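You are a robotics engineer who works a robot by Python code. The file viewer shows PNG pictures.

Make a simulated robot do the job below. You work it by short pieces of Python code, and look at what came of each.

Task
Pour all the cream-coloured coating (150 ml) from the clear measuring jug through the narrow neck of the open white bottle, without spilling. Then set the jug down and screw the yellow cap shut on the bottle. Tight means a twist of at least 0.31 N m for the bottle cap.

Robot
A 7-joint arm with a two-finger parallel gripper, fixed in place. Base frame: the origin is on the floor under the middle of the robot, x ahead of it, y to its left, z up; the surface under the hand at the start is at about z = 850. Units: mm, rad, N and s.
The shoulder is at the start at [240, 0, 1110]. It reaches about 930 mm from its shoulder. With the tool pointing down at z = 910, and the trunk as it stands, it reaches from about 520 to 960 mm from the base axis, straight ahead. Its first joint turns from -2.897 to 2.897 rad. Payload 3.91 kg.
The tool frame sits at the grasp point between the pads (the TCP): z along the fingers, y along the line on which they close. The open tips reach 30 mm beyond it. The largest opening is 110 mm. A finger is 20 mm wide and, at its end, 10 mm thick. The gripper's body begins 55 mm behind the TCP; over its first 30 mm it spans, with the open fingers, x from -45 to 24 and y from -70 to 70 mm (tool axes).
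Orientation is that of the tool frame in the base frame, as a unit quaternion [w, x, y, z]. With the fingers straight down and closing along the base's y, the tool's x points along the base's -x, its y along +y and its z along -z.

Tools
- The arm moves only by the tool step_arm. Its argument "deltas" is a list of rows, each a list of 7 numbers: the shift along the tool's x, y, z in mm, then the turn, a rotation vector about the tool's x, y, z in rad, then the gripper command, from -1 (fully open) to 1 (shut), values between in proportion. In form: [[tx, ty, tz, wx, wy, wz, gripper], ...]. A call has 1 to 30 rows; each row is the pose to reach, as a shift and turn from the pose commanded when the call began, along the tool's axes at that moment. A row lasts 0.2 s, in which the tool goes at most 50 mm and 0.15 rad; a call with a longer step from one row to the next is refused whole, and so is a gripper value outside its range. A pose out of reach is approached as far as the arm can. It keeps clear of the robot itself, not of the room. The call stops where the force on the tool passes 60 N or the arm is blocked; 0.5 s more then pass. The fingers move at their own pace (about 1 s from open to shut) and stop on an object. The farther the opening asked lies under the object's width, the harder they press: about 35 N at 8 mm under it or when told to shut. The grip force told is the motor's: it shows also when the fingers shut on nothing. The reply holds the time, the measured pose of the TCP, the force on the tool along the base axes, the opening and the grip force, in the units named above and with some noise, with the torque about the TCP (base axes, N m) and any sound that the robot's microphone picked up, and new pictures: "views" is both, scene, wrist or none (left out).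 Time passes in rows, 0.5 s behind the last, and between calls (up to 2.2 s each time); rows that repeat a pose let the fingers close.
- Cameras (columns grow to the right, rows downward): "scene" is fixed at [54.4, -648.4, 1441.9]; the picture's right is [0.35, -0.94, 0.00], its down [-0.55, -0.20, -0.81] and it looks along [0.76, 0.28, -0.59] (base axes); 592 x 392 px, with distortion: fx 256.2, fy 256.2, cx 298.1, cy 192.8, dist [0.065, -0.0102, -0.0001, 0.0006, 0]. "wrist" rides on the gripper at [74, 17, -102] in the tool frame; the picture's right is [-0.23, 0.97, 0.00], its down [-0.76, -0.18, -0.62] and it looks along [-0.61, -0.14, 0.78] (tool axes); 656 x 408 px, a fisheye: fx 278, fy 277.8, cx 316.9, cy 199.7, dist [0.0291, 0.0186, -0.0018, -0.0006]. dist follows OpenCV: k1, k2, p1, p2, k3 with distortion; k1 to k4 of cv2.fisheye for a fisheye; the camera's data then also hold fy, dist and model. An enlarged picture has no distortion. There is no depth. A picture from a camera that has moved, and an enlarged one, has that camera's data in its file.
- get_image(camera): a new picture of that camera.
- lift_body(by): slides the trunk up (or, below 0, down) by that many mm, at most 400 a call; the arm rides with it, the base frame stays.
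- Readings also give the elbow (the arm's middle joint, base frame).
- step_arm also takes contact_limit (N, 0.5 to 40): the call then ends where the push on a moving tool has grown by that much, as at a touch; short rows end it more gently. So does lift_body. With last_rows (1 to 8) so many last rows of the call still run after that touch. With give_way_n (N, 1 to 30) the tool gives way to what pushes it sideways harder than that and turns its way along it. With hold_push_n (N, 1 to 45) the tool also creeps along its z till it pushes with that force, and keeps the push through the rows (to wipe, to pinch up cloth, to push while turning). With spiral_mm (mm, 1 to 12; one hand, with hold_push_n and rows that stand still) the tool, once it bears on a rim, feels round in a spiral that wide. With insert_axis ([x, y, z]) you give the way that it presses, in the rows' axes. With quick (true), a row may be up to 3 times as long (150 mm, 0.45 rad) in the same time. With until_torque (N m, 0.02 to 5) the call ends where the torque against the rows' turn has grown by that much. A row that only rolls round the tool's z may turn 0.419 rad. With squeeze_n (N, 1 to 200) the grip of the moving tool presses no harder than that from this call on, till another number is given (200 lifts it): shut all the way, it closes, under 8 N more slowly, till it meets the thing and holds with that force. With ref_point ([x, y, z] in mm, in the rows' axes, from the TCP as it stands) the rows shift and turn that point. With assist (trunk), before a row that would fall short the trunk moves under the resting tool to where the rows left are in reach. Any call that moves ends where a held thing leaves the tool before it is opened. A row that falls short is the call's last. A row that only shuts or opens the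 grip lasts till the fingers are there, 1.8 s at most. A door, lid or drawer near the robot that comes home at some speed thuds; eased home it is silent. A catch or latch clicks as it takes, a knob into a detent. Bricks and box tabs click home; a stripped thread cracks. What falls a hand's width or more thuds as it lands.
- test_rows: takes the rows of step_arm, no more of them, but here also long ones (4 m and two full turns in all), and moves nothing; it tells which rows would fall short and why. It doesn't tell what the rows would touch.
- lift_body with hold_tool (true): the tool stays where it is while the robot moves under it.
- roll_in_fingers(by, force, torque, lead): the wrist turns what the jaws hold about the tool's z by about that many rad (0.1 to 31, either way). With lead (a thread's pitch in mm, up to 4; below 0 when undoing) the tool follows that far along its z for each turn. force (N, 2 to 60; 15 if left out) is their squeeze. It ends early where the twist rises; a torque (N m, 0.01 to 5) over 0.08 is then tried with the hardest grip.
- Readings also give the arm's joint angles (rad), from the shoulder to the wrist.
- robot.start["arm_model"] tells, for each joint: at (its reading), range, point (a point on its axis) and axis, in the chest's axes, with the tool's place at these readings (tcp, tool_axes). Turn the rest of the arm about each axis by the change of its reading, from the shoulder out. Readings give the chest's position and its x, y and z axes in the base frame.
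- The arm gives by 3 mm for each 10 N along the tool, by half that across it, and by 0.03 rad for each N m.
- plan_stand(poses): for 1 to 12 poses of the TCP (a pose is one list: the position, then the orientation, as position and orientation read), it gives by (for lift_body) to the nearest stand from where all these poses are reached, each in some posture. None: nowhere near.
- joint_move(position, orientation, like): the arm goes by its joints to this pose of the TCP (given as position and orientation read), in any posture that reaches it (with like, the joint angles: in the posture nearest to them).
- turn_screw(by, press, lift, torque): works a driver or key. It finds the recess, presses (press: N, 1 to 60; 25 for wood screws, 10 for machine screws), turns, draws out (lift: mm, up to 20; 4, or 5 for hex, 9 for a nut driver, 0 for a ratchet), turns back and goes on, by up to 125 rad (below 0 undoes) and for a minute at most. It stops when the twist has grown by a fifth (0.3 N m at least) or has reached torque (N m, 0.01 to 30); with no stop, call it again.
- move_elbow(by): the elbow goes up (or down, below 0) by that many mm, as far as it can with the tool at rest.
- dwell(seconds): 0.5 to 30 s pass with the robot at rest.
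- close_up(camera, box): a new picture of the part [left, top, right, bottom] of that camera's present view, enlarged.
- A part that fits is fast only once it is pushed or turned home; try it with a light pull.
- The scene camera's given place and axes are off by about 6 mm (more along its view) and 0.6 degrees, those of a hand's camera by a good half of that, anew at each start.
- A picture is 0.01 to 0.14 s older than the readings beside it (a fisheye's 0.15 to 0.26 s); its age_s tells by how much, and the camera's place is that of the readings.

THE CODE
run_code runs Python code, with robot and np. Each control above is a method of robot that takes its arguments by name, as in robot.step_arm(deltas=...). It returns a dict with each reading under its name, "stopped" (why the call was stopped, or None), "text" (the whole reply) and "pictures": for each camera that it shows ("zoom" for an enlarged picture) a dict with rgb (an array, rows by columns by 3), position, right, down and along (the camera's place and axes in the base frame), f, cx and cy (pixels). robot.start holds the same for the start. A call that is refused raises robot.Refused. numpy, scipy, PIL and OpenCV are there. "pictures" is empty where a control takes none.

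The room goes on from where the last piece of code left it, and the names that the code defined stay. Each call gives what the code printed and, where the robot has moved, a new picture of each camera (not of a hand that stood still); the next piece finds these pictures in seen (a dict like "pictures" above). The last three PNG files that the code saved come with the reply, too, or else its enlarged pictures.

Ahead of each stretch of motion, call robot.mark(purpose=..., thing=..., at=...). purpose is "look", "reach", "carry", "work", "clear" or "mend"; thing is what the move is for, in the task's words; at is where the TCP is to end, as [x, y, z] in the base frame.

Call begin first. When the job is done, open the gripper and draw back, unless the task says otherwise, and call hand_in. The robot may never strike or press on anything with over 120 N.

Request:
begin()

```text
The code runs in /workdir/runs/start0.
time_s: 0.0
position: [426.6, -236.5, 1289.0]
orientation: [0.001, -0.001, 1.0, 0.0]
force: [-0.1, -0.1, 0.1]
wrist_torque: [0.03, 0.01, 0.0]
opening: 110.2
grasp_force: 0.1
joint angles: [-0.323, 2.14, 0.812, 1.857, -2.409, -1.986, -1.953]
elbow: [524.2, 69.5, 1323.4]
trunk travel left (down, up): [-625.0, 57.0]
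chest position: [140.1, 0.1, 1110.0]
chest axes: [[1.0, 0.0, 0.0], [0.0, 1.0, 0.0], [0.0, 0.0, 1.0]]
at 0 s; pictures: scene, wrist
```

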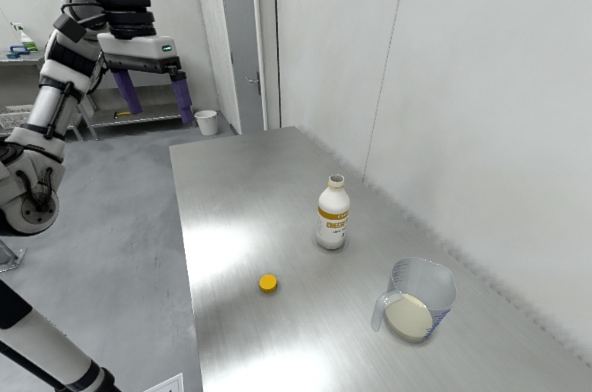

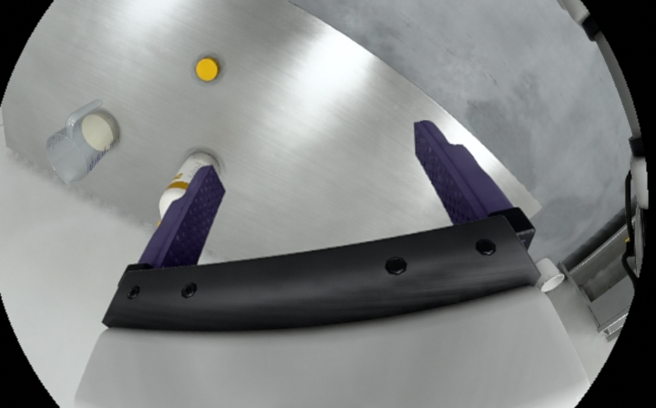

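```python
import pprint
S=robot.start
print({k:(v if k!='pictures' else None) for k,v in S.items()})
for k,p in S['pictures'].items():
    print(k,{a:b for a,b in p.items() if a!='rgb'},p['rgb'].shape)
a=robot.close_up(camera='scene',box=[360,245,470,355])
b=robot.close_up(camera='scene',box=[285,165,380,260])
c=robot.close_up(camera='scene',box=[235,250,301,316])
for r in (a,b,c):
    print({k:v for k,v in r['pictures']['zoom'].items() if k!='rgb'},r['pictures']['zoom']['rgb'].shape)
```

```text
{'stopped': None, 'text': 'time_s: 0.0\nposition: [426.6, -236.5, 1289.0]\norientation: [0.001, -0.001, 1.0, 0.0]\nforce: [-0.1, -0.1, 0.1]\nwrist_torque: [0.03, 0.01, 0.0]\nopening: 110.2\ngrasp_force: 0.1\njoint angles: [-0.323, 2.14, 0.812, 1.857, -2.409, -1.986, -1.953]\nelbow: [524.2, 69.5, 1323.4]\ntrunk travel left (down, up): [-625.0, 57.0]\nchest position: [140.1, 0.1, 1110.0]\nchest axes: [[1.0, 0.0, 0.0], [0.0, 1.0, 0.0], [0.0, 0.0, 1.0]]', 'time_s': 0.0, 'position': [426.6, -236.5, 1289.0], 'orientation': [0.001, -0.001, 1.0, 0.0], 'force': [-0.1, -0.1, 0.1], 'wrist_torque': [0.03, 0.01, 0.0], 'opening': 110.2, 'grasp_force': 0.1, 'joint angles': [-0.323, 2.14, 0.812, 1.857, -2.409, -1.986, -1.953], 'elbow': [524.2, 69.5, 1323.4], 'trunk travel left (down, up)': [-625.0, 57.0], 'chest position': [140.1, 0.1, 1110.0], 'chest axes': [[1.0, 0.0, 0.0], [0.0, 1.0, 0.0], [0.0, 0.0, 1.0]], 'pictures': None, 'arm_model': {'at': [-0.32236, 2.1396, 0.81175, 1.85651, -2.40925, -1.98688, -1.9539], 'range': [[-2.86234, 2.86234], [-1.15192, 2.16421], [-2.56563, 2.56563], [0.03491, 2.56563], [-2.86234, 2.86234], [-2.00713, 2.00713], [-3.00197, 3.00197]], 'point': [[100.0, 0.0, 100.0], [100.0, 0.0, 0.0], [186.3, 28.8, 58.2], [383.4, 67.7, 214.4], [369.8, -29.0, 285.0], [286.1, -236.7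, 384.0], [286.1, -236.7, 314.0]], 'axis': [[0.0, 0.0, -1.0], [0.3168, -0.9485, 0.0], [0.7992, 0.2669, 0.5386], [0.5887, -0.5289, -0.6113], [-0.3421, -0.8482, 0.4045], [-0.9274, 0.374, -0.0002], [0.0001, -0.0003, -1.0]], 'slides': [False, False, False, False, False, False, False], 'tcp': [286.1, -236.7, 179.0], 'tool_axes': [[-1.0, 0.0002, -0.0001], [0.0002, 1.0, -0.0003], [0.0001, -0.0003, -1.0]]}}
scene {'position': array([  54.4, -648.4, 1441.9]), 'right': array([ 0.3453, -0.9385,  0.    ]), 'down': array([-0.5515, -0.2029, -0.8091]), 'along': array([ 0.7593,  0.2794, -0.5877]), 'f': 256.2, 'cx': 298.1, 'cy': 192.8, 'fy': 256.2, 'dist': array([ 0.065 , -0.0102, -0.0001,  0.0006,  0.    ]), 'model': 'radial', 'age_s': 0.113} (392, 592, 3)
wrist {'position': array([ 352.3, -219.6, 1391.4]), 'right': array([0.2261, 0.9741, 0.0015]), 'down': array([ 0.7612, -0.1778,  0.6237]), 'along': array([ 0.6078, -0.1399, -0.7817]), 'f': 278.0, 'cx': 316.9, 'cy': 199.7, 'fy': 277.8, 'dist': array([ 0.0291,  0.0186, -0.0018, -0.0006]), 'model': 'fisheye', 'age_s': 0.224} (408, 656, 3)
{'position': array([  54.4, -648.4, 1441.9]), 'right': array([ 0.3453, -0.9385,  0.    ]), 'down': array([-0.5515, -0.2029, -0.8091]), 'along': array([ 0.7593,  0.2794, -0.5877]), 'f': 937.4, 'cx': -119.8, 'cy': -185.7, 'age_s': 0.113} (393, 592, 3)
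{'position': array([  54.4, -648.4, 1441.9]), 'right': array([ 0.3453, -0.9385,  0.    ]), 'down': array([-0.5515, -0.2029, -0.8091]), 'along': array([ 0.7593,  0.2794, -0.5877]), 'f': 1062.2, 'cx': 154.5, 'cy': 115.0, 'age_s': 0.113} (393, 592, 3)
{'position': array([  54.4, -648.4, 1441.9]), 'right': array([ 0.3453, -0.9385,  0.    ]), 'down': array([-0.5515, -0.2029, -0.8091]), 'along': array([ 0.7593,  0.2794, -0.5877]), 'f': 1554.6, 'cx': 477.4, 'cy': -344.7, 'age_s': 0.113} (393, 592, 3)
at 0 s; pictures: 002_zoom.png, 003_zoom.png, 004_zoom.png
```

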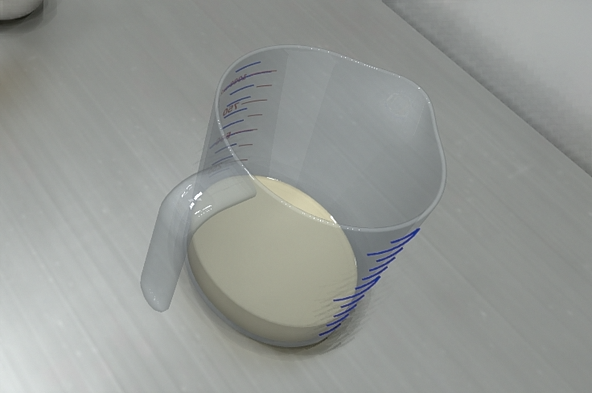

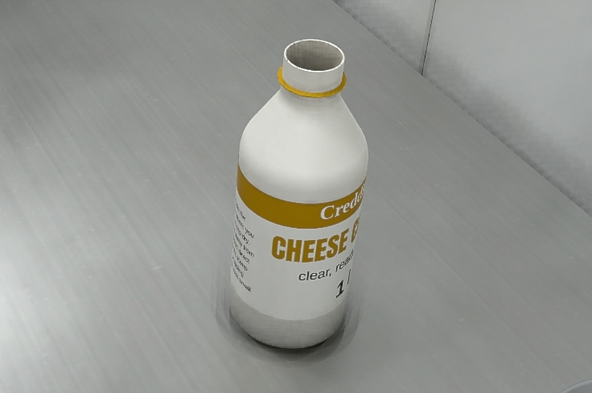

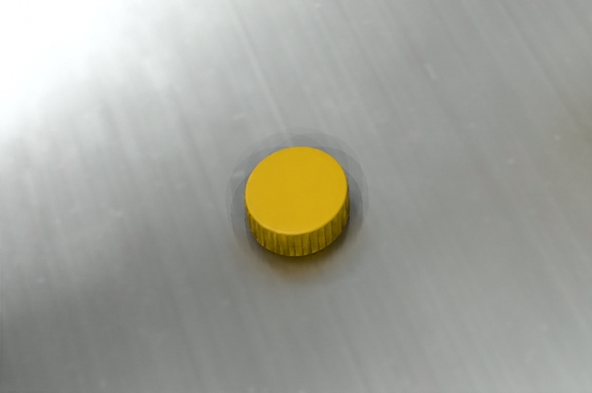

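```python
import cv2, os
from PIL import Image
Z={}
Z['sjug']=a['pictures']['zoom'];Z['sbot']=b['pictures']['zoom'];Z['scap']=c['pictures']['zoom']
Z['wjug']=robot.close_up(camera='wrist',box=[30,85,140,195])['pictures']['zoom']
Z['wbot']=robot.close_up(camera='wrist',box=[135,135,245,245])['pictures']['zoom']
Z['wcap']=robot.close_up(camera='wrist',box=[172,35,242,105])['pictures']['zoom']
for k in Z: print(k,{a:b for a,b in Z[k].items() if a!='rgb'},Z[k]['rgb'].shape)
print(os.listdir('.'))
```

```text
sjug {'position': array([  54.4, -648.4, 1441.9]), 'right': array([ 0.3453, -0.9385,  0.    ]), 'down': array([-0.5515, -0.2029, -0.8091]), 'along': array([ 0.7593,  0.2794, -0.5877]), 'f': 937.4, 'cx': -119.8, 'cy': -185.7, 'age_s': 0.113} (393, 592, 3)
sbot {'position': array([  54.4, -648.4, 1441.9]), 'right': array([ 0.3453, -0.9385,  0.    ]), 'down': array([-0.5515, -0.2029, -0.8091]), 'along': array([ 0.7593,  0.2794, -0.5877]), 'f': 1062.2, 'cx': 154.5, 'cy': 115.0, 'age_s': 0.113} (393, 592, 3)
scap {'position': array([  54.4, -648.4, 1441.9]), 'right': array([ 0.3453, -0.9385,  0.    ]), 'down': array([-0.5515, -0.2029, -0.8091]), 'along': array([ 0.7593,  0.2794, -0.5877]), 'f': 1554.6, 'cx': 477.4, 'cy': -344.7, 'age_s': 0.113} (393, 592, 3)
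wjug {'position': array([ 352.3, -219.6, 1391.4]), 'right': array([0.2261, 0.9741, 0.0015]), 'down': array([ 0.7612, -0.1778,  0.6237]), 'along': array([ 0.6078, -0.1399, -0.7817]), 'f': 714.8, 'cx': 1174.2, 'cy': 569.6, 'age_s': 0.224} (656, 656, 3)
wbot {'position': array([ 352.3, -219.6, 1391.4]), 'right': array([0.2261, 0.9741, 0.0015]), 'down': array([ 0.7612, -0.1778,  0.6237]), 'along': array([ 0.6078, -0.1399, -0.7817]), 'f': 1307.5, 'cx': 1001.1, 'cy': 382.4, 'age_s': 0.224} (656, 656, 3)
wcap {'position': array([ 352.3, -219.6, 1391.4]), 'right': array([0.2261, 0.9741, 0.0015]), 'down': array([ 0.7612, -0.1778,  0.6237]), 'along': array([ 0.6078, -0.1399, -0.7817]), 'f': 1779.7, 'cx': 1153.6, 'cy': 1299.1, 'age_s': 0.224} (656, 656, 3)
['now.json', '.link', '.new', '.mark', '.shown', 'printed.txt', 'pics']
at 0 s; pictures: 005_zoom.png, 006_zoom.png, 007_zoom.png
```

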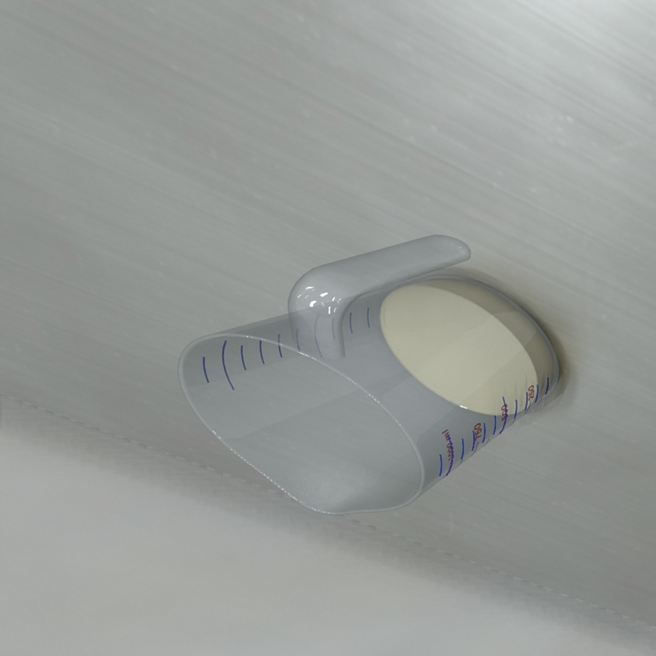

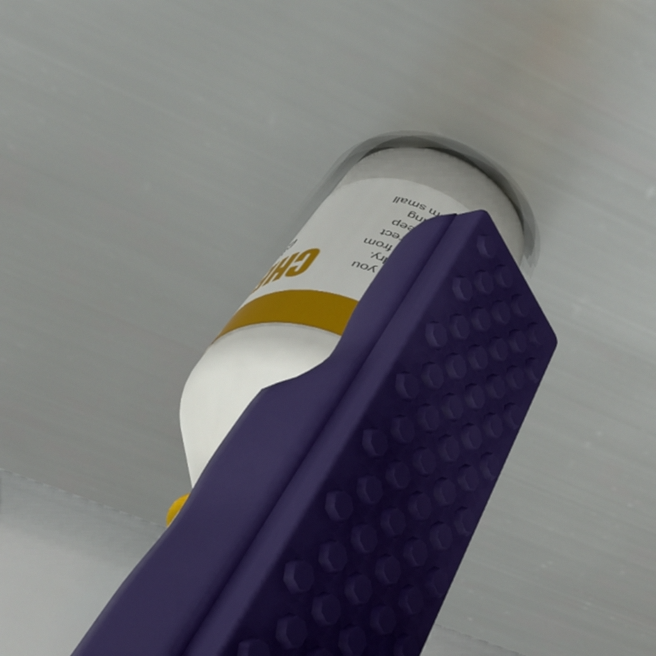

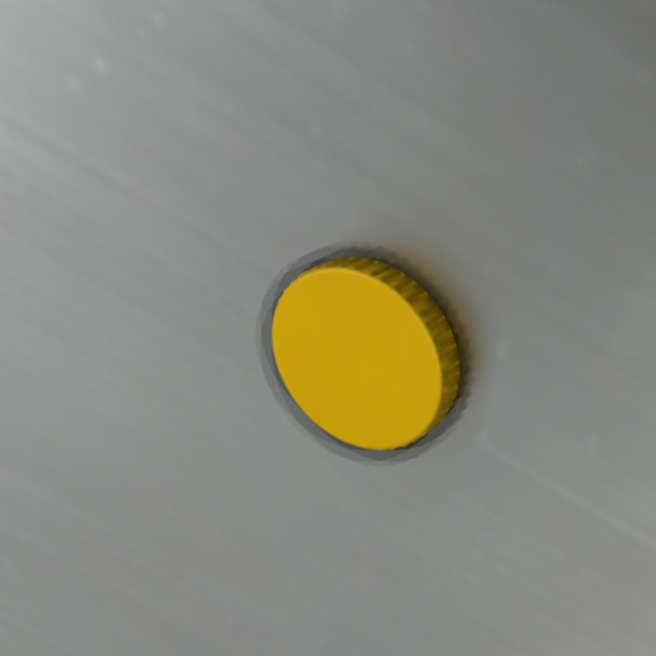

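```python
from scipy.spatial.transform import Rotation as Rot
from scipy.optimize import least_squares
np.set_printoptions(precision=3,suppress=True,linewidth=150)
def ray(p,uv):
    u,v=uv
    if 'model' in p:
        K=np.array([[p['f'],0,p['cx']],[0,p['fy'],p['cy']],[0,0,1.]])
        pt=np.array([[[u,v]]],float)
        if p['model']=='fisheye': n=cv2.fisheye.undistortPoints(pt,K,np.array(p['dist'],float))[0,0]
        else: n=cv2.undistortPoints(pt,K,np.array(p['dist'],float))[0,0]
    else: n=((u-p['cx'])/p['f'],(v-p['cy'])/p['f'])
    d=n[0]*np.array(p['right'])+n[1]*np.array(p['down'])+np.array(p['along'])
    return np.array(p['position'],float),d/np.linalg.norm(d)
def proj(p,P):
    P=np.atleast_2d(np.array(P,float))-p['position']
    C=np.stack([P@p['right'],P@p['down'],P@p['along']],1)
    if 'model' in p:
        K=np.array([[p['f'],0,p['cx']],[0,p['fy'],p['cy']],[0,0,1.]])
        if p['model']=='fisheye':
            r=np.hypot(C[:,0],C[:,1]);th=np.arctan2(r,C[:,2]);k=p['dist']
            td=th*(1+k[0]*th**2+k[1]*th**4+k[2]*th**6+k[3]*th**8)
            return np.stack([p['cx']+p['f']*td*C[:,0]/r,p['cy']+p['fy']*td*C[:,1]/r],1)
        return cv2.projectPoints(C,np.zeros(3),np.zeros(3),K,np.array(p['dist'],float))[0][:,0]
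    return np.stack([p['cx']+p['f']*C[:,0]/C[:,2],p['cy']+p['f']*C[:,1]/C[:,2]],1)
def onz(p,uv,z):
    o,d=ray(p,uv);return o+d*(z-o[2])/d[2]
def tri(*obs):
    A=np.zeros((3,3));bb=np.zeros(3);R=[]
    for p,uv in obs:
        o,d=ray(p,uv);M=np.eye(3)-np.outer(d,d);A+=M;bb+=M@o;R.append((o,M))
    X=np.linalg.solve(A,bb)
    return X,[round(float(np.linalg.norm(M@(X-o))),2) for o,M in R]
print('cap top',tri((Z['scap'],(296.5,190.5)),(Z['wcap'],(357,357))))
print('spout',tri((Z['sjug'],(422,89)),(Z['wjug'],(325,513))))
print('handle tip',tri((Z['sjug'],(158,310)),(Z['wjug'],(468,255))))
print('liquid c',tri((Z['sjug'],(273,252)),(Z['wjug'],(460,350))))
for z in (1040,1060,1080): print(onz(Z['sbot'],(314,55),z))
print(onz(Z['sbot'],(290,348),850),onz(Z['sbot'],(290,308),850))
print(onz(Z['wbot'],(440,150),850))
```

```text
cap top (array([ 399.482, -441.316,  878.301]), [0.75, 0.75])
spout (array([ 482.771, -821.747,  999.797]), [0.79, 0.79])
handle tip (array([ 372.848, -708.921,  882.095]), [4.16, 4.16])
liquid c (array([ 428.628, -769.316,  884.372]), [0.84, 0.84])
[ 678.982 -537.22  1040.   ]
[ 647.901 -542.753 1060.   ]
[ 616.819 -548.285 1080.   ]
[ 582.245 -559.309  850.   ] [ 620.866 -549.459  850.   ]
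[ 579.887 -538.621  850.   ]
at 0 s; pictures: none, as the robot has not moved
```

```python
def zoom(cam,box):
    return robot.close_up(camera=cam,box=box)['pictures']['zoom']
def show(p,name,box=None,s=2,pts=None,grid=50,lines=None,enh=False):
    im=p['rgb'].copy()
    if box is None: box=[0,0,im.shape[1],im.shape[0]]
    l,t,r,b=[int(x) for x in box]
    im=im[t:b,l:r]
    if enh:
        lo,hi=np.percentile(im,[0.5,99.5]); im=np.clip((im.astype(float)-lo)/(hi-lo)*255,0,255).astype(np.uint8)
    im=cv2.resize(im,None,fx=s,fy=s,interpolation=cv2.INTER_CUBIC)
    im=np.ascontiguousarray(im)
    T=lambda q:(int(round(((q[0]-l+0.5)*s-0.5)*16)),int(round(((q[1]-t+0.5)*s-0.5)*16)))
    if grid:
        for x in range((l//grid+1)*grid,r,grid):
            X=int((x-l+0.5)*s); cv2.line(im,(X,0),(X,8),(255,0,0),1); cv2.putText(im,str(x),(X-12,20),0,0.4,(255,0,0),1)
            for y in range((t//grid+1)*grid,b,grid):
                cv2.drawMarker(im,(X,int((y-t+0.5)*s)),(255,0,0),cv2.MARKER_CROSS,5,1)
        for y in range((t//grid+1)*grid,b,grid):
            Y=int((y-t+0.5)*s); cv2.line(im,(0,Y),(8,Y),(255,0,0),1); cv2.putText(im,str(y),(10,Y+4),0,0.4,(255,0,0),1)
    cols=[(255,0,0),(0,200,0),(0,80,255),(255,0,255),(0,220,220),(255,140,0)]
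    if pts is not None:
        for i,P in enumerate(pts):
            for q in np.atleast_2d(P):
                if np.all(np.abs(q)<5000): cv2.circle(im,T(q),20,cols[i%6],-1,cv2.LINE_AA,4)
    Image.fromarray(im).save(name)
Z['sjug2']=zoom('scene',[375,250,465,320])
Z['sneck']=zoom('scene',[310,168,365,205])
show(Z['sjug'],'a.png',box=[120,20,470,370],s=3,enh=True)
show(Z['wjug'],'b.png',box=[160,210,580,530],s=2.5,enh=True)
show(Z['sneck'],'c.png',s=2)
```

```text
at 0 s; pictures: a.png, b.png, c.png
```

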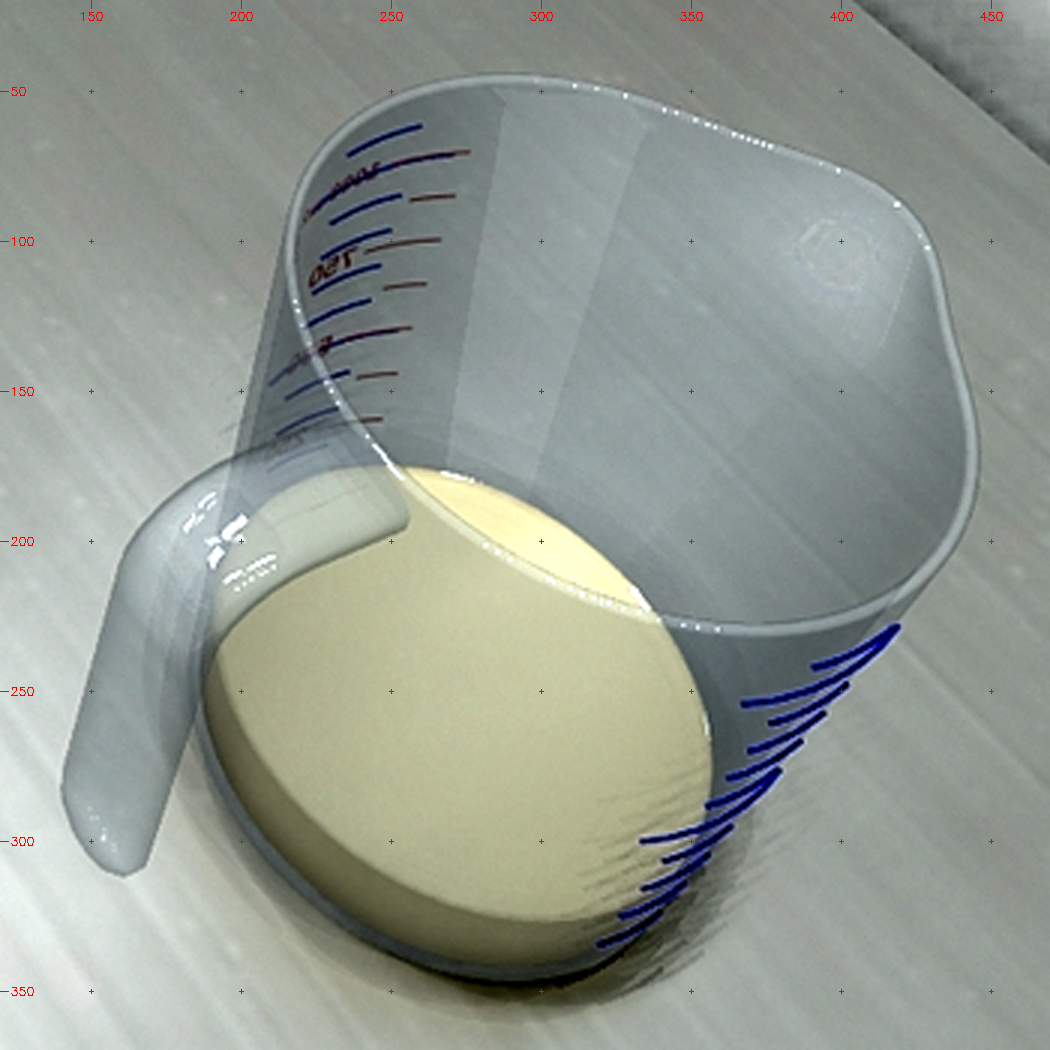

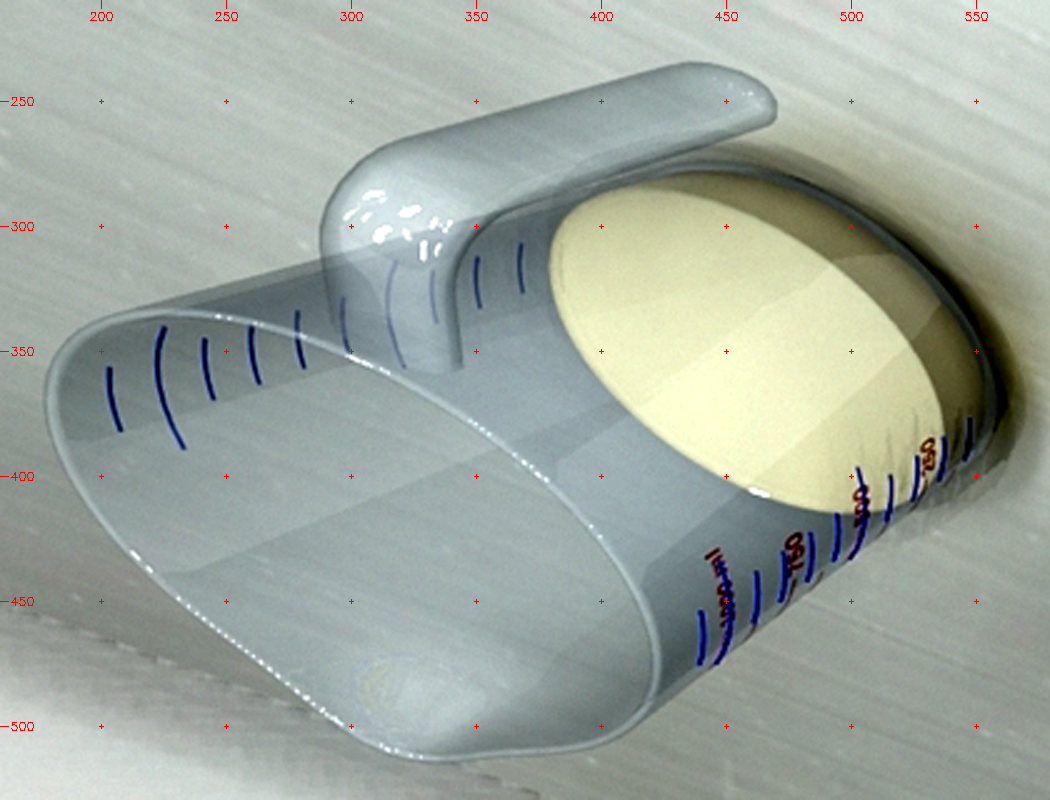

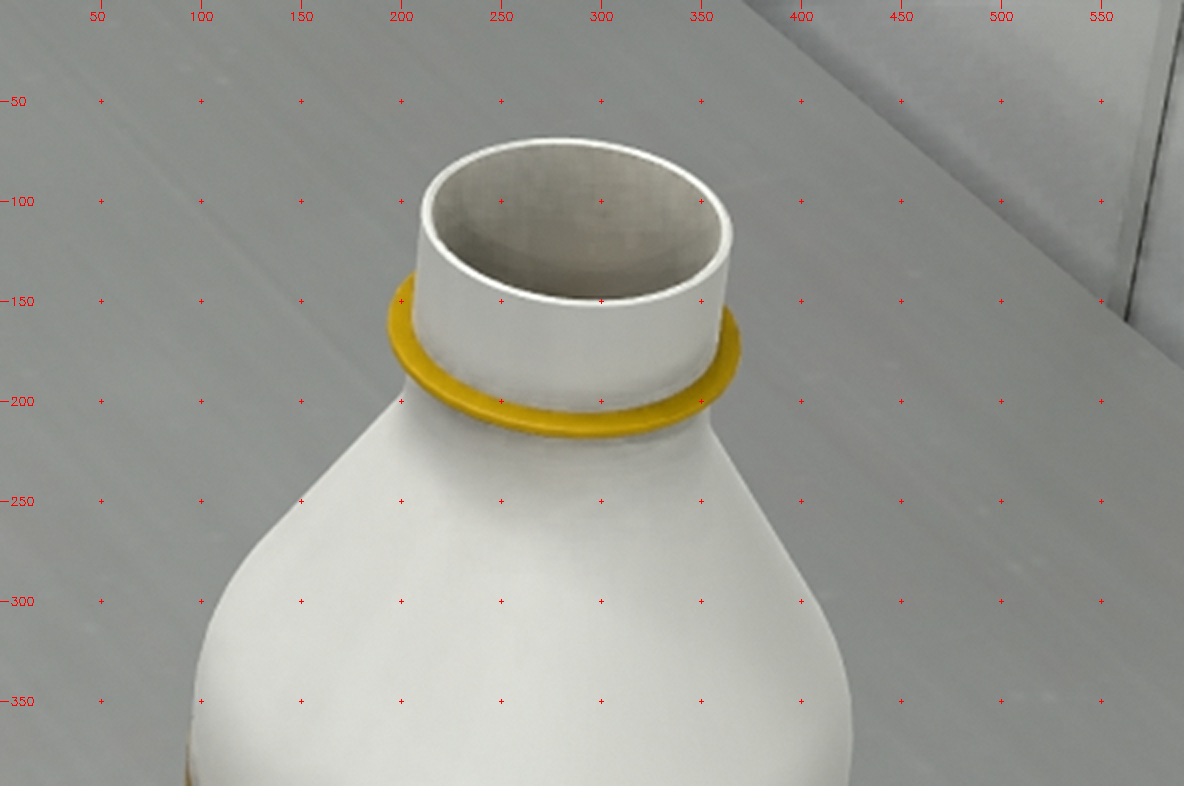

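```python
def un(pts,l,t,s): return (np.array(pts,float)+0.5)/s-0.5+np.array([l,t])
rimS=un([(510,79),(440,84),(370,115),(320,160),(294,220),(293,280),(312,350),(345,415),(400,480),(490,548),(580,592),(660,618),(760,630),(840,617),(900,590),(950,545),(972,480),(970,430)],120,20,3)
spS=un([(560,82),(630,97),(700,121),(770,147),(840,171),(897,204),(928,248),(940,300),(953,360)],120,20,3)
rimW=un([(50,400),(62,355),(100,325),(160,313),(250,324),(350,357),(450,408),(530,466),(595,530),(640,600),(657,670),(645,715),(600,744),(56,445),(90,508)],160,210,2.5)
spW=un([(135,555),(190,607),(250,652),(300,693),(345,727),(385,749),(430,758),(490,754),(550,750)],160,210,2.5)
liqS=un([(440,470),(520,500),(600,558),(660,625),(700,700),(713,780),(700,845),(620,912),(540,920),(440,900),(350,850),(270,770),(222,690),(218,640)],120,20,3)
liqW=un([(550,260),(570,210),(640,189),(720,200),(800,238),(870,295),(925,370),(945,430),(925,485),(850,513),(760,494),(680,448),(610,385),(565,320)],160,210,2.5)
def circ(c,r,n=200):
    t=np.linspace(0,2*np.pi,n,endpoint=False);return np.stack([c[0]+r*np.cos(t),c[1]+r*np.sin(t),c[2]+0*t],1)
def fitc(obs,x0):
    def res(x):
        out=[]
        for p,pts in obs:
            for q in pts:
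                X=onz(p,q,x[2]);out.append(np.hypot(*(X[:2]-x[:2]))-x[3])
        return out
    r=least_squares(res,x0);return r.x,np.std(r.fun)
rim=fitc([(Z['sjug'],rimS),(Z['wjug'],rimW)],[430,-770,1000,60]);print('rim',rim)
liq=fitc([(Z['sjug'],liqS),(Z['wjug'],liqW)],[430,-770,880,55]);print('liq',liq)
for p,pts in ((Z['sjug'],spS),(Z['wjug'],spW)):
    for q in pts:
        X=onz(p,q,rim[0][2]);d=X[:2]-rim[0][:2];print(X,np.hypot(*d).round(1),np.degrees(np.arctan2(d[1],d[0])).round(1))
    print()
show(Z['scap'],'a.png',box=[220,120,380,280],s=5,grid=20)
show(Z['wcap'],'b.png',box=[240,230,490,480],s=3,grid=20)
show(Z['sbot'],'c.png',box=[200,20,400,380],s=3,grid=20,enh=True)
```

```text
rim (array([ 430.677, -768.686, 1004.667,   57.614]), np.float64(0.6412917799231641))
liq (array([ 430.463, -768.119,  886.973,   48.377]), np.float64(0.7150258447284981))
[ 486.54  -757.965 1004.667] 56.9 10.9
[ 487.306 -770.848 1004.667] 56.7 -2.2
[ 485.694 -783.509 1004.667] 57.0 -15.1
[ 483.591 -795.926 1004.667] 59.5 -27.2
[ 482.039 -808.15  1004.667] 64.8 -37.5
[ 477.389 -817.671 1004.667] 67.7 -46.4
[ 468.465 -822.177 1004.667] 65.5 -54.8
[ 456.707 -823.107 1004.667] 60.3 -64.4
[ 443.591 -823.997 1004.667] 56.8 -76.9

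[ 419.518 -824.711 1004.667] 57.1 -101.3
[ 433.607 -826.31  1004.667] 57.7 -87.1
[ 446.973 -824.75  1004.667] 58.4 -73.8
[ 459.313 -824.425 1004.667] 62.7 -62.8
[ 470.069 -823.266 1004.667] 67.3 -54.2
[ 477.831 -819.761 1004.667] 69.5 -47.3
[ 482.733 -811.079 1004.667] 67.1 -39.2
[ 485.252 -794.779 1004.667] 60.5 -25.6
[ 487.763 -778.532 1004.667] 57.9 -9.8
at 0 s; pictures: a.png, b.png, c.png
```

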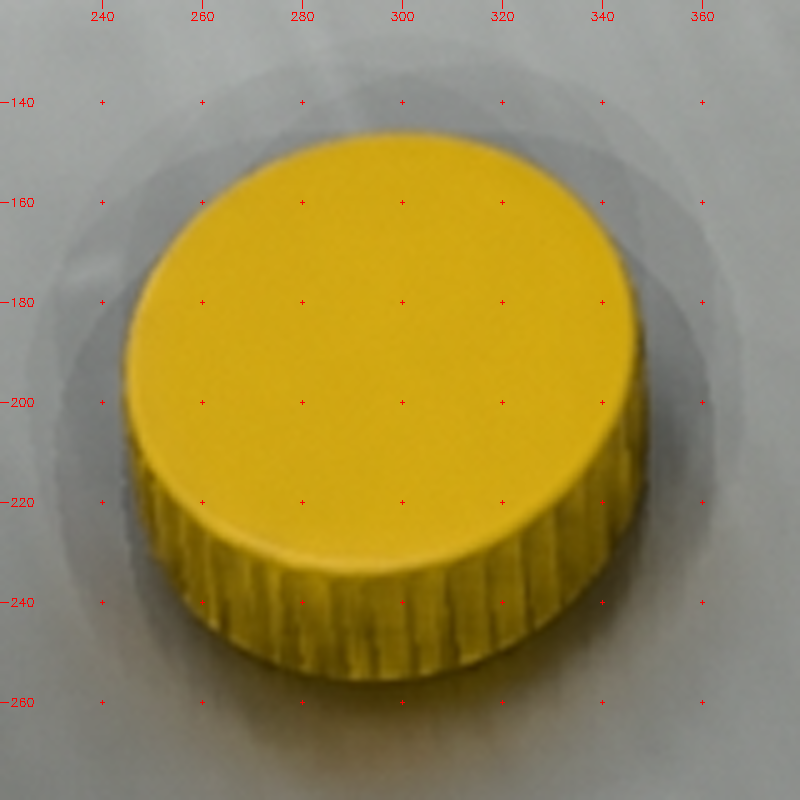

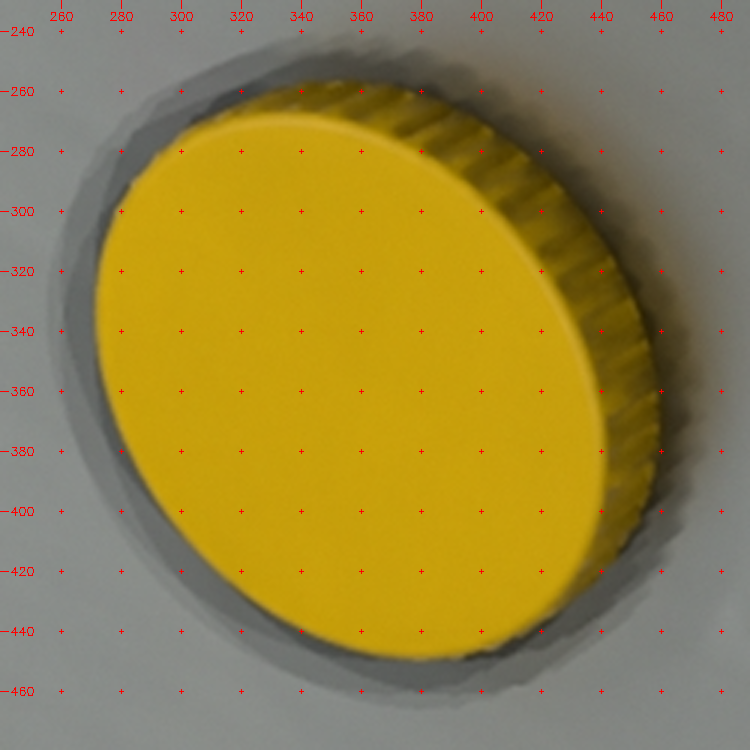

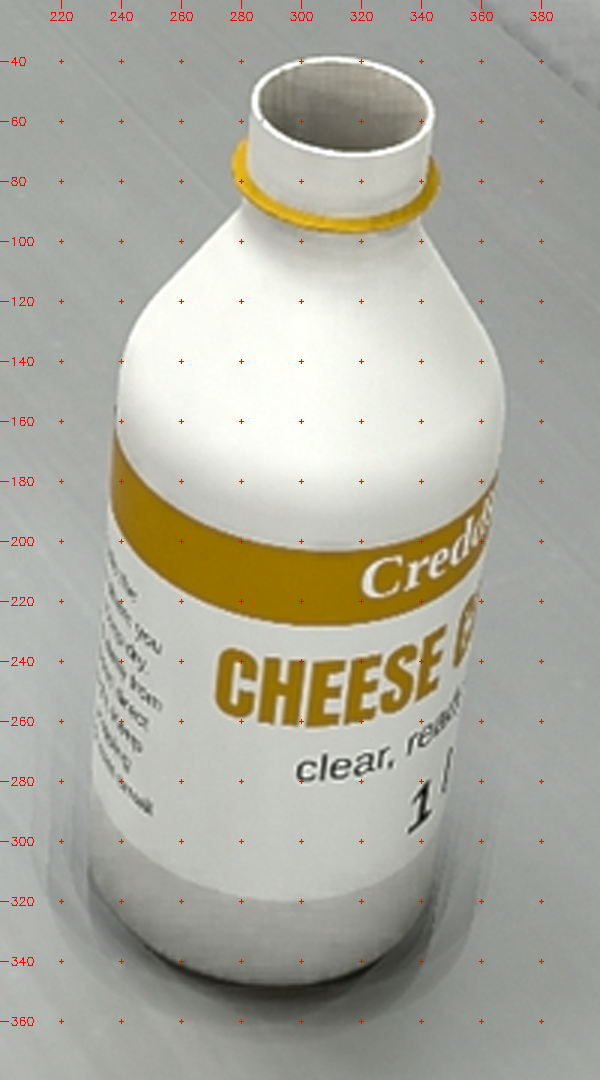

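```python
capS=un([(400,132),(500,149),(580,200),(628,280),(635,350),(610,430),(540,515),(450,562),(360,573),(270,558),(190,510),(138,440),(124,370),(145,280),(210,200),(300,149)],220,120,5)
capW=un([(96,310),(115,215),(190,133),(290,113),(400,143),(500,215),(570,310),(606,440),(585,560),(520,637),(420,660),(300,630),(190,535),(120,420)],240,230,3)
cap=fitc([(Z['scap'],capS),(Z['wcap'],capW)],[400,-440,878,22]);print('cap',cap)
capB=un([(370,681),(280,668),(200,620),(460,667),(560,612),(620,550)],220,120,5)
for z in (856,858,860,862,864):
    print(z,[np.hypot(*(onz(Z['scap'],q,z)[:2]-cap[0][:2])).round(1) for q in capB])
# bottle: band edges in both views
bandS=un([(120,450),(160,500),(230,537),(330,552),(420,538),(480,495)],200,20,3)
bandW=[(217,339),(235,329),(265,322),(300,324),(340,335)]
lowS=un([(105,830),(150,868),(220,894),(290,901),(370,886),(420,853)],200,20,3)
lowW=[(345,184),(370,178),(400,178),(430,186),(455,203)]
bd=fitc([(Z['sbot'],bandS),(Z['wbot'],bandW)],[620,-550,980,42]);print(bd)
lw=fitc([(Z['sbot'],lowS),(Z['wbot'],lowW)],[620,-550,900,42]);print(lw)
neckS=un([(421,212),(440,175),(490,148),(560,137),(640,148),(700,180),(732,232),(715,272),(660,299),(595,306),(520,296),(455,265)],0,0,2)
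for z in (1060,1070,1075,1080,1090):
    P=np.array([onz(Z['sneck'],q,z) for q in neckS]);
    r=least_squares(lambda x:np.hypot(P[:,0]-x[0],P[:,1]-x[1])-x[2],[620,-550,20]);print(z,r.x,r.fun.std())
```

```text
cap (array([ 399.912, -441.153,  878.805,   21.297]), np.float64(0.8246426008468636))
856 [np.float64(17.1), np.float64(18.4), np.float64(20.1), np.float64(16.7), np.float64(17.2), np.float64(18.9)]
858 [np.float64(18.3), np.float64(19.4), np.float64(20.6), np.float64(18.0), np.float64(18.2), np.float64(19.4)]
860 [np.float64(19.6), np.float64(20.4), np.float64(21.2), np.float64(19.3), np.float64(19.2), np.float64(20.1)]
862 [np.float64(20.9), np.float64(21.5), np.float64(21.9), np.float64(20.6), np.float64(20.3), np.float64(20.8)]
864 [np.float64(22.2), np.float64(22.5), np.float64(22.6), np.float64(21.9), np.float64(21.4), np.float64(21.5)]
(array([ 607.431, -549.91 , 1001.816,   42.128]), np.float64(0.9578093425309798))
(array([ 604.636, -549.928,  896.879,   40.748]), np.float64(1.9099593800034864))
1060 [ 647.838 -542.95    20.096] 0.1888403503904634
1070 [ 632.299 -545.711   19.569] 0.18389559128099872
1075 [ 624.53  -547.091   19.306] 0.18142321172625184
1080 [ 616.76  -548.472   19.043] 0.17895083217153623
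1090 [ 601.221 -551.233   18.517] 0.17400607306205568
at 0 s; pictures: none, as the robot has not moved
```

```python
sc=S['pictures']['scene'];wr0=S['pictures']['wrist']
for q in [(170,147),(186,270),(203,391),(295,127),(365,182),(440,243),(520,310),(590,368)]:
    print(q,onz(sc,q,860))
JC=rim[0][:2];ang=np.radians(-46.5);u=np.array([np.cos(ang),np.sin(ang),0]);v=np.array([-u[1],u[0],0]);ez=np.array([0,0,1.])
def onplane(p,q,P0,n):
    o,d=ray(p,q);return o+d*((P0-o)@n)/(d@n)
J0=np.array([*JC,0])
# handle outline, projected on the jug's mid plane
hS=un([(340,435),(290,443),(230,460),(180,490),(130,545),(110,610),(85,700),(63,790),(80,845),(125,876),(150,860),(175,780),(197,700),(215,640),(270,590),(340,555),(405,525)],120,20,3)
hW=un([(345,352),(328,300),(320,240),(340,180),(400,138),(550,100),(690,62),(750,75),(778,105),(765,127),(650,160),(540,195),(480,222),(457,270),(457,330),(462,368)],160,210,2.5)
for p,H in ((Z['sjug'],hS),(Z['wjug'],hW)):
    o,d=ray(p,H[5]);print('view dir',d@u,d@v,d[2])
    print(np.array([[ (onplane(p,q,J0,v)-J0)@u,onplane(p,q,J0,v)[2]] for q in H]).round(0).tolist())
Z['sgrip']=zoom('scene',[85,20,215,135])
show(Z['sgrip'],'a.png',s=2,enh=True)
Z['wfR']=zoom('wrist',[390,105,550,265]);Z['wfL']=zoom('wrist',[105,150,265,310])
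show(Z['wfR'],'b.png',s=1.5,enh=True);show(Z['wfL'],'c.png',s=1.5,enh=True)
```

```text
(170, 147) [951.074 366.54  860.   ]
(186, 270) [ 368.763 -210.071  860.   ]
(203, 391) [ 164.478 -421.557  860.   ]
(295, 127) [1423.886 -124.8    860.   ]
(365, 182) [ 970.877 -602.112  860.   ]
(440, 243) [ 712.809 -858.66   860.   ]
(520, 310) [  551.704 -1009.112   860.   ]
(590, 368) [  463.199 -1093.117   860.   ]
view dir 0.432926253304024 0.3462625473094514 -0.8322722556537073
[[-66.0, 1011.0], [-78.0, 1016.0], [-91.0, 1019.0], [-101.0, 1016.0], [-109.0, 1005.0], [-109.0, 985.0], [-108.0, 955.0], [-106.0, 923.0], [-97.0, 895.0], [-81.0, 870.0], [-75.0, 872.0], [-76.0, 904.0], [-78.0, 934.0], [-79.0, 955.0], [-69.0, 965.0], [-54.0, 966.0], [-38.0, 966.0]]
view dir 0.53824615465512 -0.4967984478048093 -0.6807954019069963
[[-58.0, 1005.0], [-73.0, 1008.0], [-88.0, 1008.0], [-101.0, 1002.0], [-107.0, 988.0], [-104.0, 951.0], [-103.0, 911.0], [-93.0, 891.0], [-81.0, 881.0], [-76.0, 886.0], [-79.0, 923.0], [-80.0, 955.0], [-79.0, 971.0], [-68.0, 977.0], [-52.0, 978.0], [-40.0, 978.0]]
at 0 s; pictures: a.png, b.png, c.png
```

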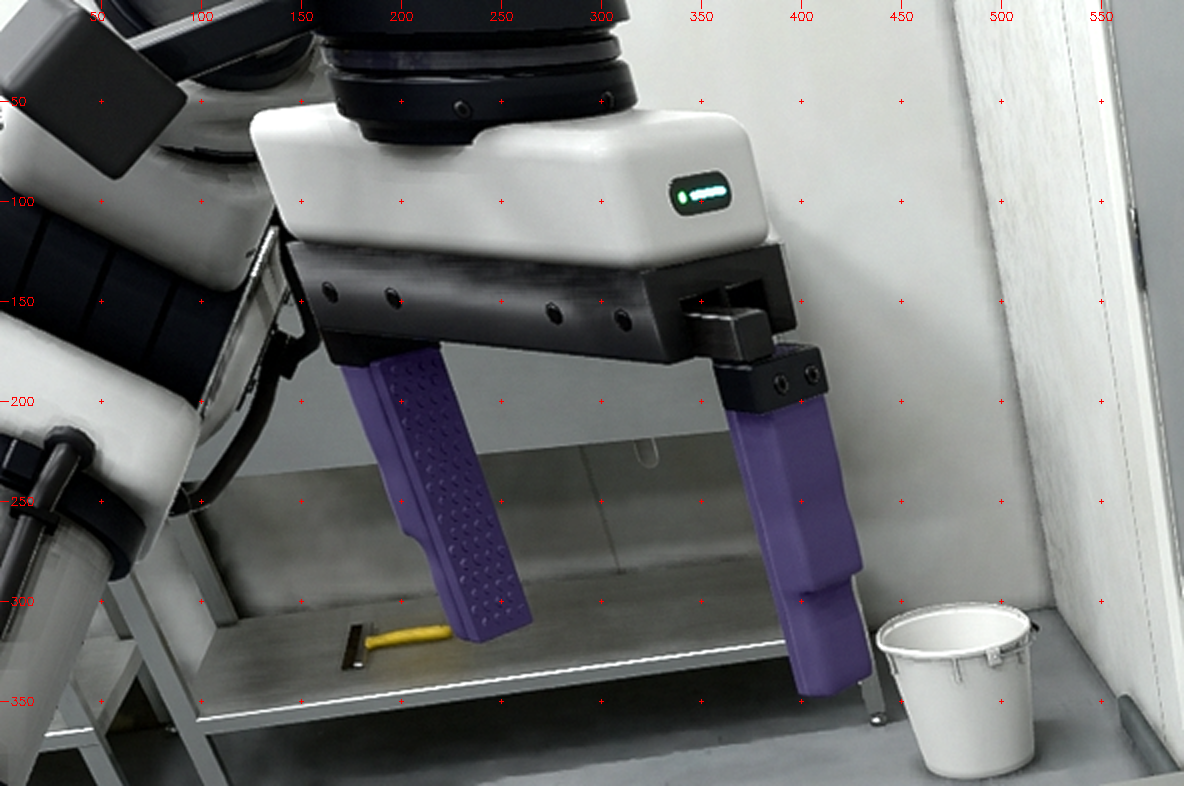

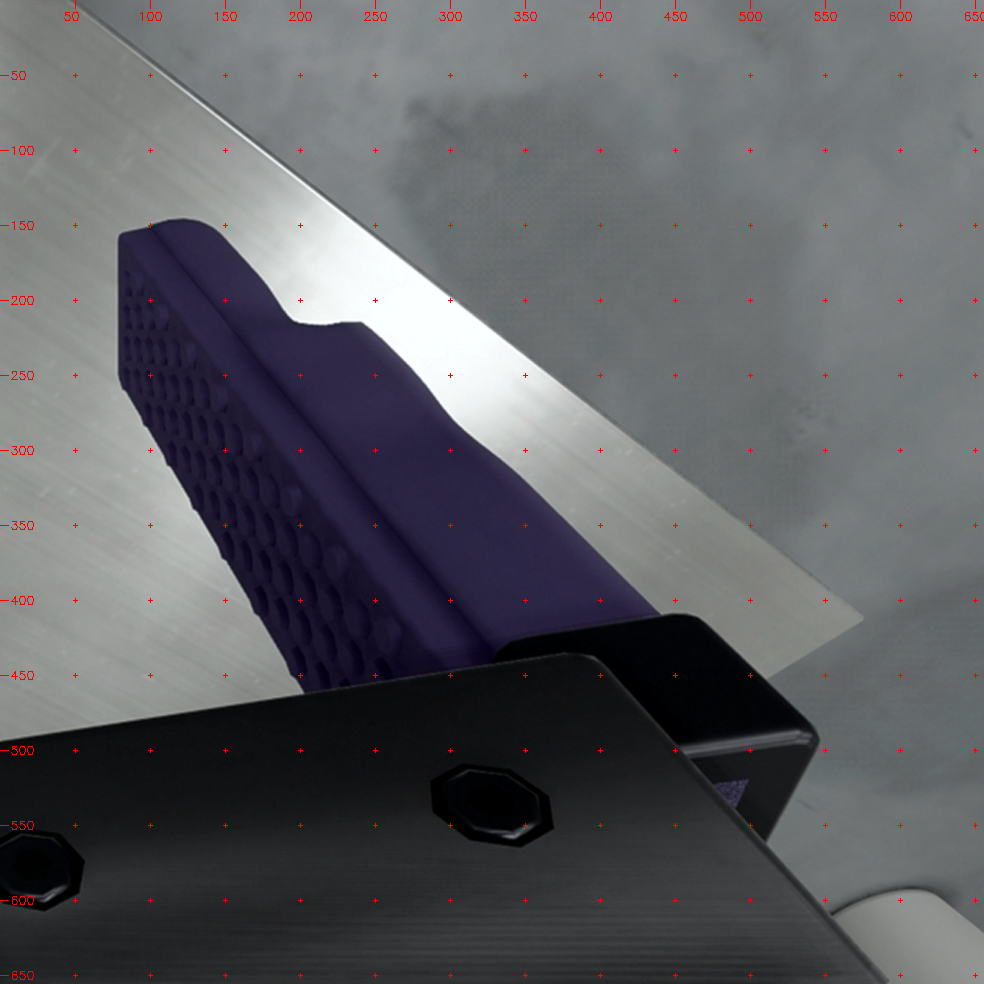

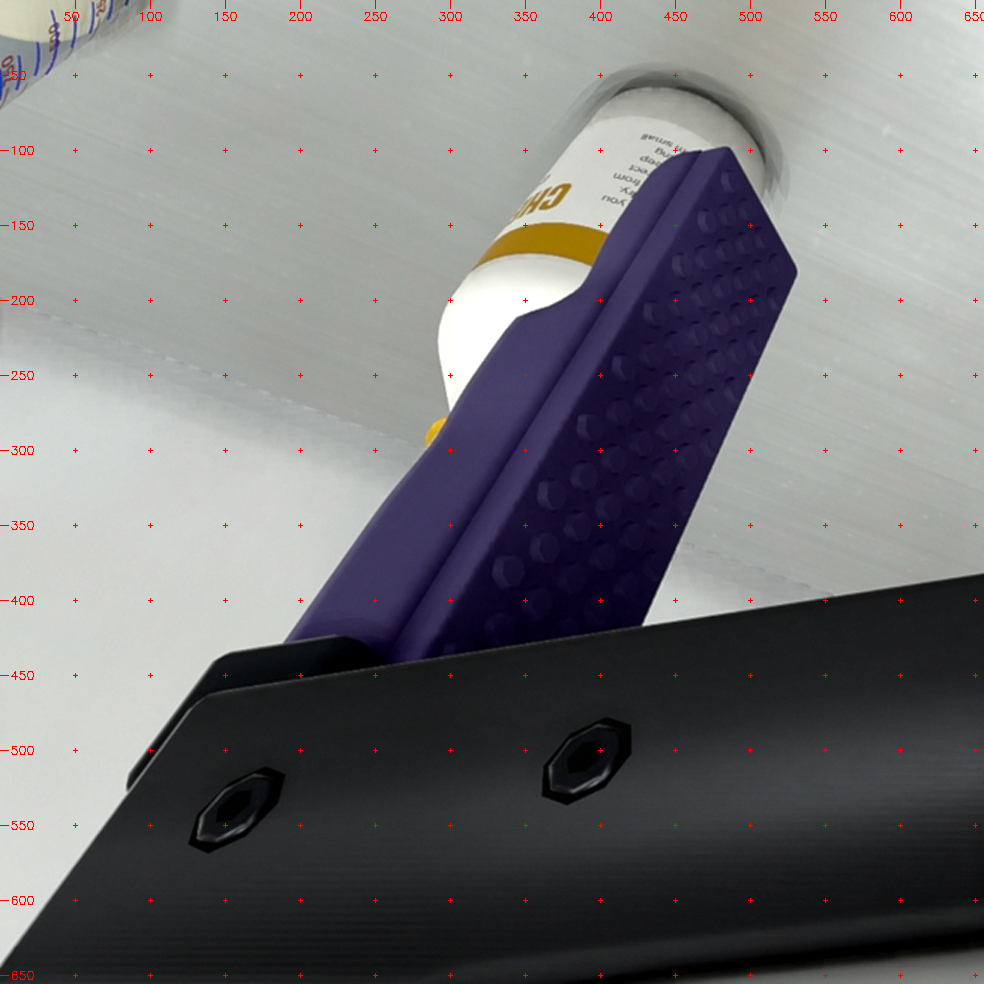

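```python
AM=S['arm_model'];q0=np.array(AM['at']);PT=np.array(AM['point']);AX=np.array(AM['axis']);AX/=np.linalg.norm(AX,axis=1)[:,None];RG=np.array(AM['range'])
TC=np.array(AM['tcp']);TA=Rot.from_matrix(np.array(AM['tool_axes']).T).as_matrix()
def fk(q,chest=(140.1,0,1110),all=False):
    R=np.eye(3);t=np.zeros(3);pts=[];axs=[]
    for i in range(7):
        pts.append(R@PT[i]+t+chest);axs.append(R@AX[i])
        Ri=Rot.from_rotvec(AX[i]*(q[i]-q0[i])).as_matrix()
        t=t+R@(PT[i]-Ri@PT[i]);R=R@Ri
    if all: return R@TC+t+chest,R@TA,np.array(pts),np.array(axs)
    return R@TC+t+chest,R@TA
def ik(P,R,q,chest=(140.1,0,1110),it=60,ns=0.05):
    q=np.array(q,float);mid=RG.mean(1);hw=(RG[:,1]-RG[:,0])/2
    for k in range(it):
        p,r,pts,axs=fk(q,chest,True)
        e=np.r_[(P-p)/300,Rot.from_matrix(R@r.T).as_rotvec()]
        J=np.vstack([np.cross(axs,p-pts).T/300,axs.T])
        x=(q-mid)/hw
        w=np.ones(7)
        for _ in range(2):
            Jw=J*w;Ji=(Jw.T@np.linalg.inv(Jw@Jw.T+1e-4*np.eye(6)))*w[:,None]
            dq=Ji@e
            if k<it-10: dq=dq-(np.eye(7)-Ji@J)@(ns*x**7)*(w>0.5)
            bad=((q+dq>RG[:,1])|(q+dq<RG[:,0]))
            if not bad.any():break
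            w[bad]=0.02
        m=np.abs(dq).max()
        if m>0.2:dq*=0.2/m
        q=np.clip(q+dq,RG[:,0],RG[:,1])
    p,r=fk(q,chest)
    return q,np.linalg.norm(P-p),np.linalg.norm(Rot.from_matrix(R@r.T).as_rotvec())
def Rtool(psi,phi,camup=True):
    # fingers toward azimuth psi, pitched down by phi (deg)
    a,b=np.radians(psi),np.radians(phi)
    z=np.array([np.cos(a)*np.cos(b),np.sin(a)*np.cos(b),-np.sin(b)])
    x=np.array([np.cos(a)*np.sin(b),np.sin(a)*np.sin(b),np.cos(b)])*(1 if camup else -1)
    return np.stack([x,np.cross(z,x),z],1)
def quat(R): 
    q=Rot.from_matrix(R).as_quat();return [float(q[3]),float(q[0]),float(q[1]),float(q[2])]
def Rq(q): return Rot.from_quat([q[1],q[2],q[3],q[0]]).as_matrix()
def interp(P0,R0,P1,R1,n):
    rv=Rot.from_matrix(R1@R0.T).as_rotvec()
    return [(P0+(P1-P0)*k/n,Rot.from_rotvec(rv*k/n).as_matrix()@R0) for k in range(1,n+1)]
def follow(path,q,chest=(140.1,0,1110),it=22):
    worst=(0,0);Q=[]
    for P,R in path:
        q,ep,er=ik(P,R,q,chest,it=it);worst=(max(worst[0],ep),max(worst[1],er));Q.append(q)
    return np.array(Q),worst
Pst,Rst=fk(q0);NECK=np.array([607,-550,1086.])
def pourpose(psi,tilt,phi,camup,lip,gu=-92,gz=975):
    a=np.radians(psi);uu=np.array([np.cos(a),np.sin(a),0]);vv=np.array([-uu[1],uu[0],0])
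    Rt=Rot.from_rotvec(vv*np.radians(tilt)).as_matrix()
    return lip+Rt@(uu*(gu-69)+ez*(gz-1004)),Rt@Rtool(psi,phi,camup)
for camup in (False,True):
  for phi in (15,35,55):
    G=J0+u*-92+ez*975;RGp=Rtool(-46.5,phi,camup)
    Q,w=follow(interp(Pst,Rst,G,RGp,14),q0)
    print('camup',camup,'phi',phi,'grasp',Q[-1].round(2),np.round(w,2))
    for psi in (-110,-80,-46,0,45):
        P1,R1=pourpose(psi,30,phi,camup,NECK+ez*60)
        path=interp(G,RGp,P1,R1,8)+[pourpose(psi,t,phi,camup,NECK+ez*12) for t in range(50,116,8)]
        Q2,w=follow(path,Q[-1]);print('   psi',psi,Q2[-1].round(2),np.round(w,2))
```

```text
camup False phi 15 grasp [ 0.85  1.66  1.88  1.55 -0.35 -1.48 -1.86] [0. 0.]
   psi -110 [ 1.1   2.08  2.57  0.25 -2.03 -2.01  1.  ] [56.75  0.33]
   psi -80 [ 1.    2.09  2.57  0.28 -2.35 -2.01  0.42] [83.49  0.5 ]
   psi -46 [ 0.85  2.1   2.57  0.3  -2.84 -2.01 -0.33] [94.81  0.5 ]
   psi 0 [ 0.7   2.1   2.57  0.26 -2.86 -2.01 -1.11] [93.92  0.46]
   psi 45 [ 0.48  2.04  1.64  0.44 -2.53 -1.77 -1.95] [52.21  0.21]
camup False phi 35 grasp [ 0.83  1.68  1.74  1.47 -0.73 -1.4  -1.64] [0. 0.]
   psi -110 [ 1.18  1.98  2.57  0.21 -1.62 -2.01  1.24] [53.96  0.48]
   psi -80 [ 1.05  2.04  2.57  0.28 -2.1  -2.01  0.61] [91.84  0.78]
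   psi -46 [ 0.82  2.07  2.57  0.33 -2.86 -2.01 -0.4 ] [114.12   0.78]
   psi 0 [ 0.62  2.08  2.57  0.3  -2.86 -2.01 -1.17] [142.36   0.8 ]
   psi 45 [ 0.49  1.63  0.46  0.7  -1.69 -1.84 -2.19] [48.62  0.13]
camup False phi 55 grasp [ 0.86  1.69  1.65  1.28 -1.11 -1.4  -1.39] [0. 0.]
   psi -110 [ 1.26  1.87  2.57  0.14 -1.54 -2.01  1.49] [84.14  0.68]
   psi -80 [ 1.14  1.9   2.57  0.21 -1.37 -2.01  1.23] [94.58  1.  ]
   psi -46 [ 0.79  2.04  2.57  0.36 -2.86 -2.01 -0.48] [138.19   1.07]
   psi 0 [ 0.54  2.06  2.57  0.34 -2.86 -2.01 -1.25] [192.21   1.14]
   psi 45 [ 0.31  1.54  0.78  0.86 -2.27 -1.51 -2.15] [35.71  0.08]
camup True phi 15 grasp [ 1.19  0.73  0.58  1.55 -2.51  1.33 -0.88] [122.18   0.65]
   psi -110 [ 1.25  2.08 -2.55  0.25  0.1   2.01  1.13] [68.62  0.25]
   psi -80 [ 1.17  2.09 -2.57  0.29 -0.13  2.01  0.61] [90.7   0.44]
   psi -46 [ 1.02  2.1  -2.57  0.29 -0.59  2.01 -0.12] [91.4   0.52]
   psi 0 [ 0.85  2.08 -2.57  0.24 -1.13  2.01 -1.04] [54.12  0.31]
   psi 45 [ 0.95  2.11 -1.97  0.44 -1.72  1.99 -1.58] [65.13  0.14]
camup True phi 35 grasp [ 1.12  2.16  2.57  1.74 -2.86  0.48 -3.  ] [358.67   0.99]
   psi -110 [ 1.18  1.98  2.57  0.21 -1.62 -2.01 -1.9 ] [286.08   0.8 ]
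   psi -80 [ 1.05  2.04  2.57  0.28 -2.1  -2.01 -2.53] [307.65   0.87]
   psi -46 [ 0.87  2.08  2.57  0.34 -2.77 -2.01 -3.  ] [307.7    0.95]
   psi 0 [ 0.76  1.94  2.25  0.03 -2.86 -2.01 -3.  ] [395.72   1.5 ]
   psi 45 [ 0.7   1.8   1.83  0.03 -2.86 -1.99 -3.  ] [407.14   2.47]
camup True phi 55 grasp [ 1.16  2.16  2.57  1.52 -2.86 -0.13 -3.  ] [293.27   1.04]
   psi -110 [ 1.26  1.88  2.57  0.15 -1.55 -2.01 -1.67] [227.52   0.84]
   psi -80 [ 1.14  1.9   2.57  0.21 -1.38 -2.01 -1.91] [266.8   1. ]
   psi -46 [ 0.87  2.05  2.57  0.37 -2.84 -2.01 -3.  ] [303.69   1.19]
   psi 0 [ 0.72  1.89  2.04  0.05 -2.86 -2.01 -3.  ] [294.18   1.59]
   psi 45 [ 0.71  1.72  1.43  0.03 -2.86 -1.95 -3.  ] [210.76   2.3 ]
at 0 s; pictures: none, as the robot has not moved
```

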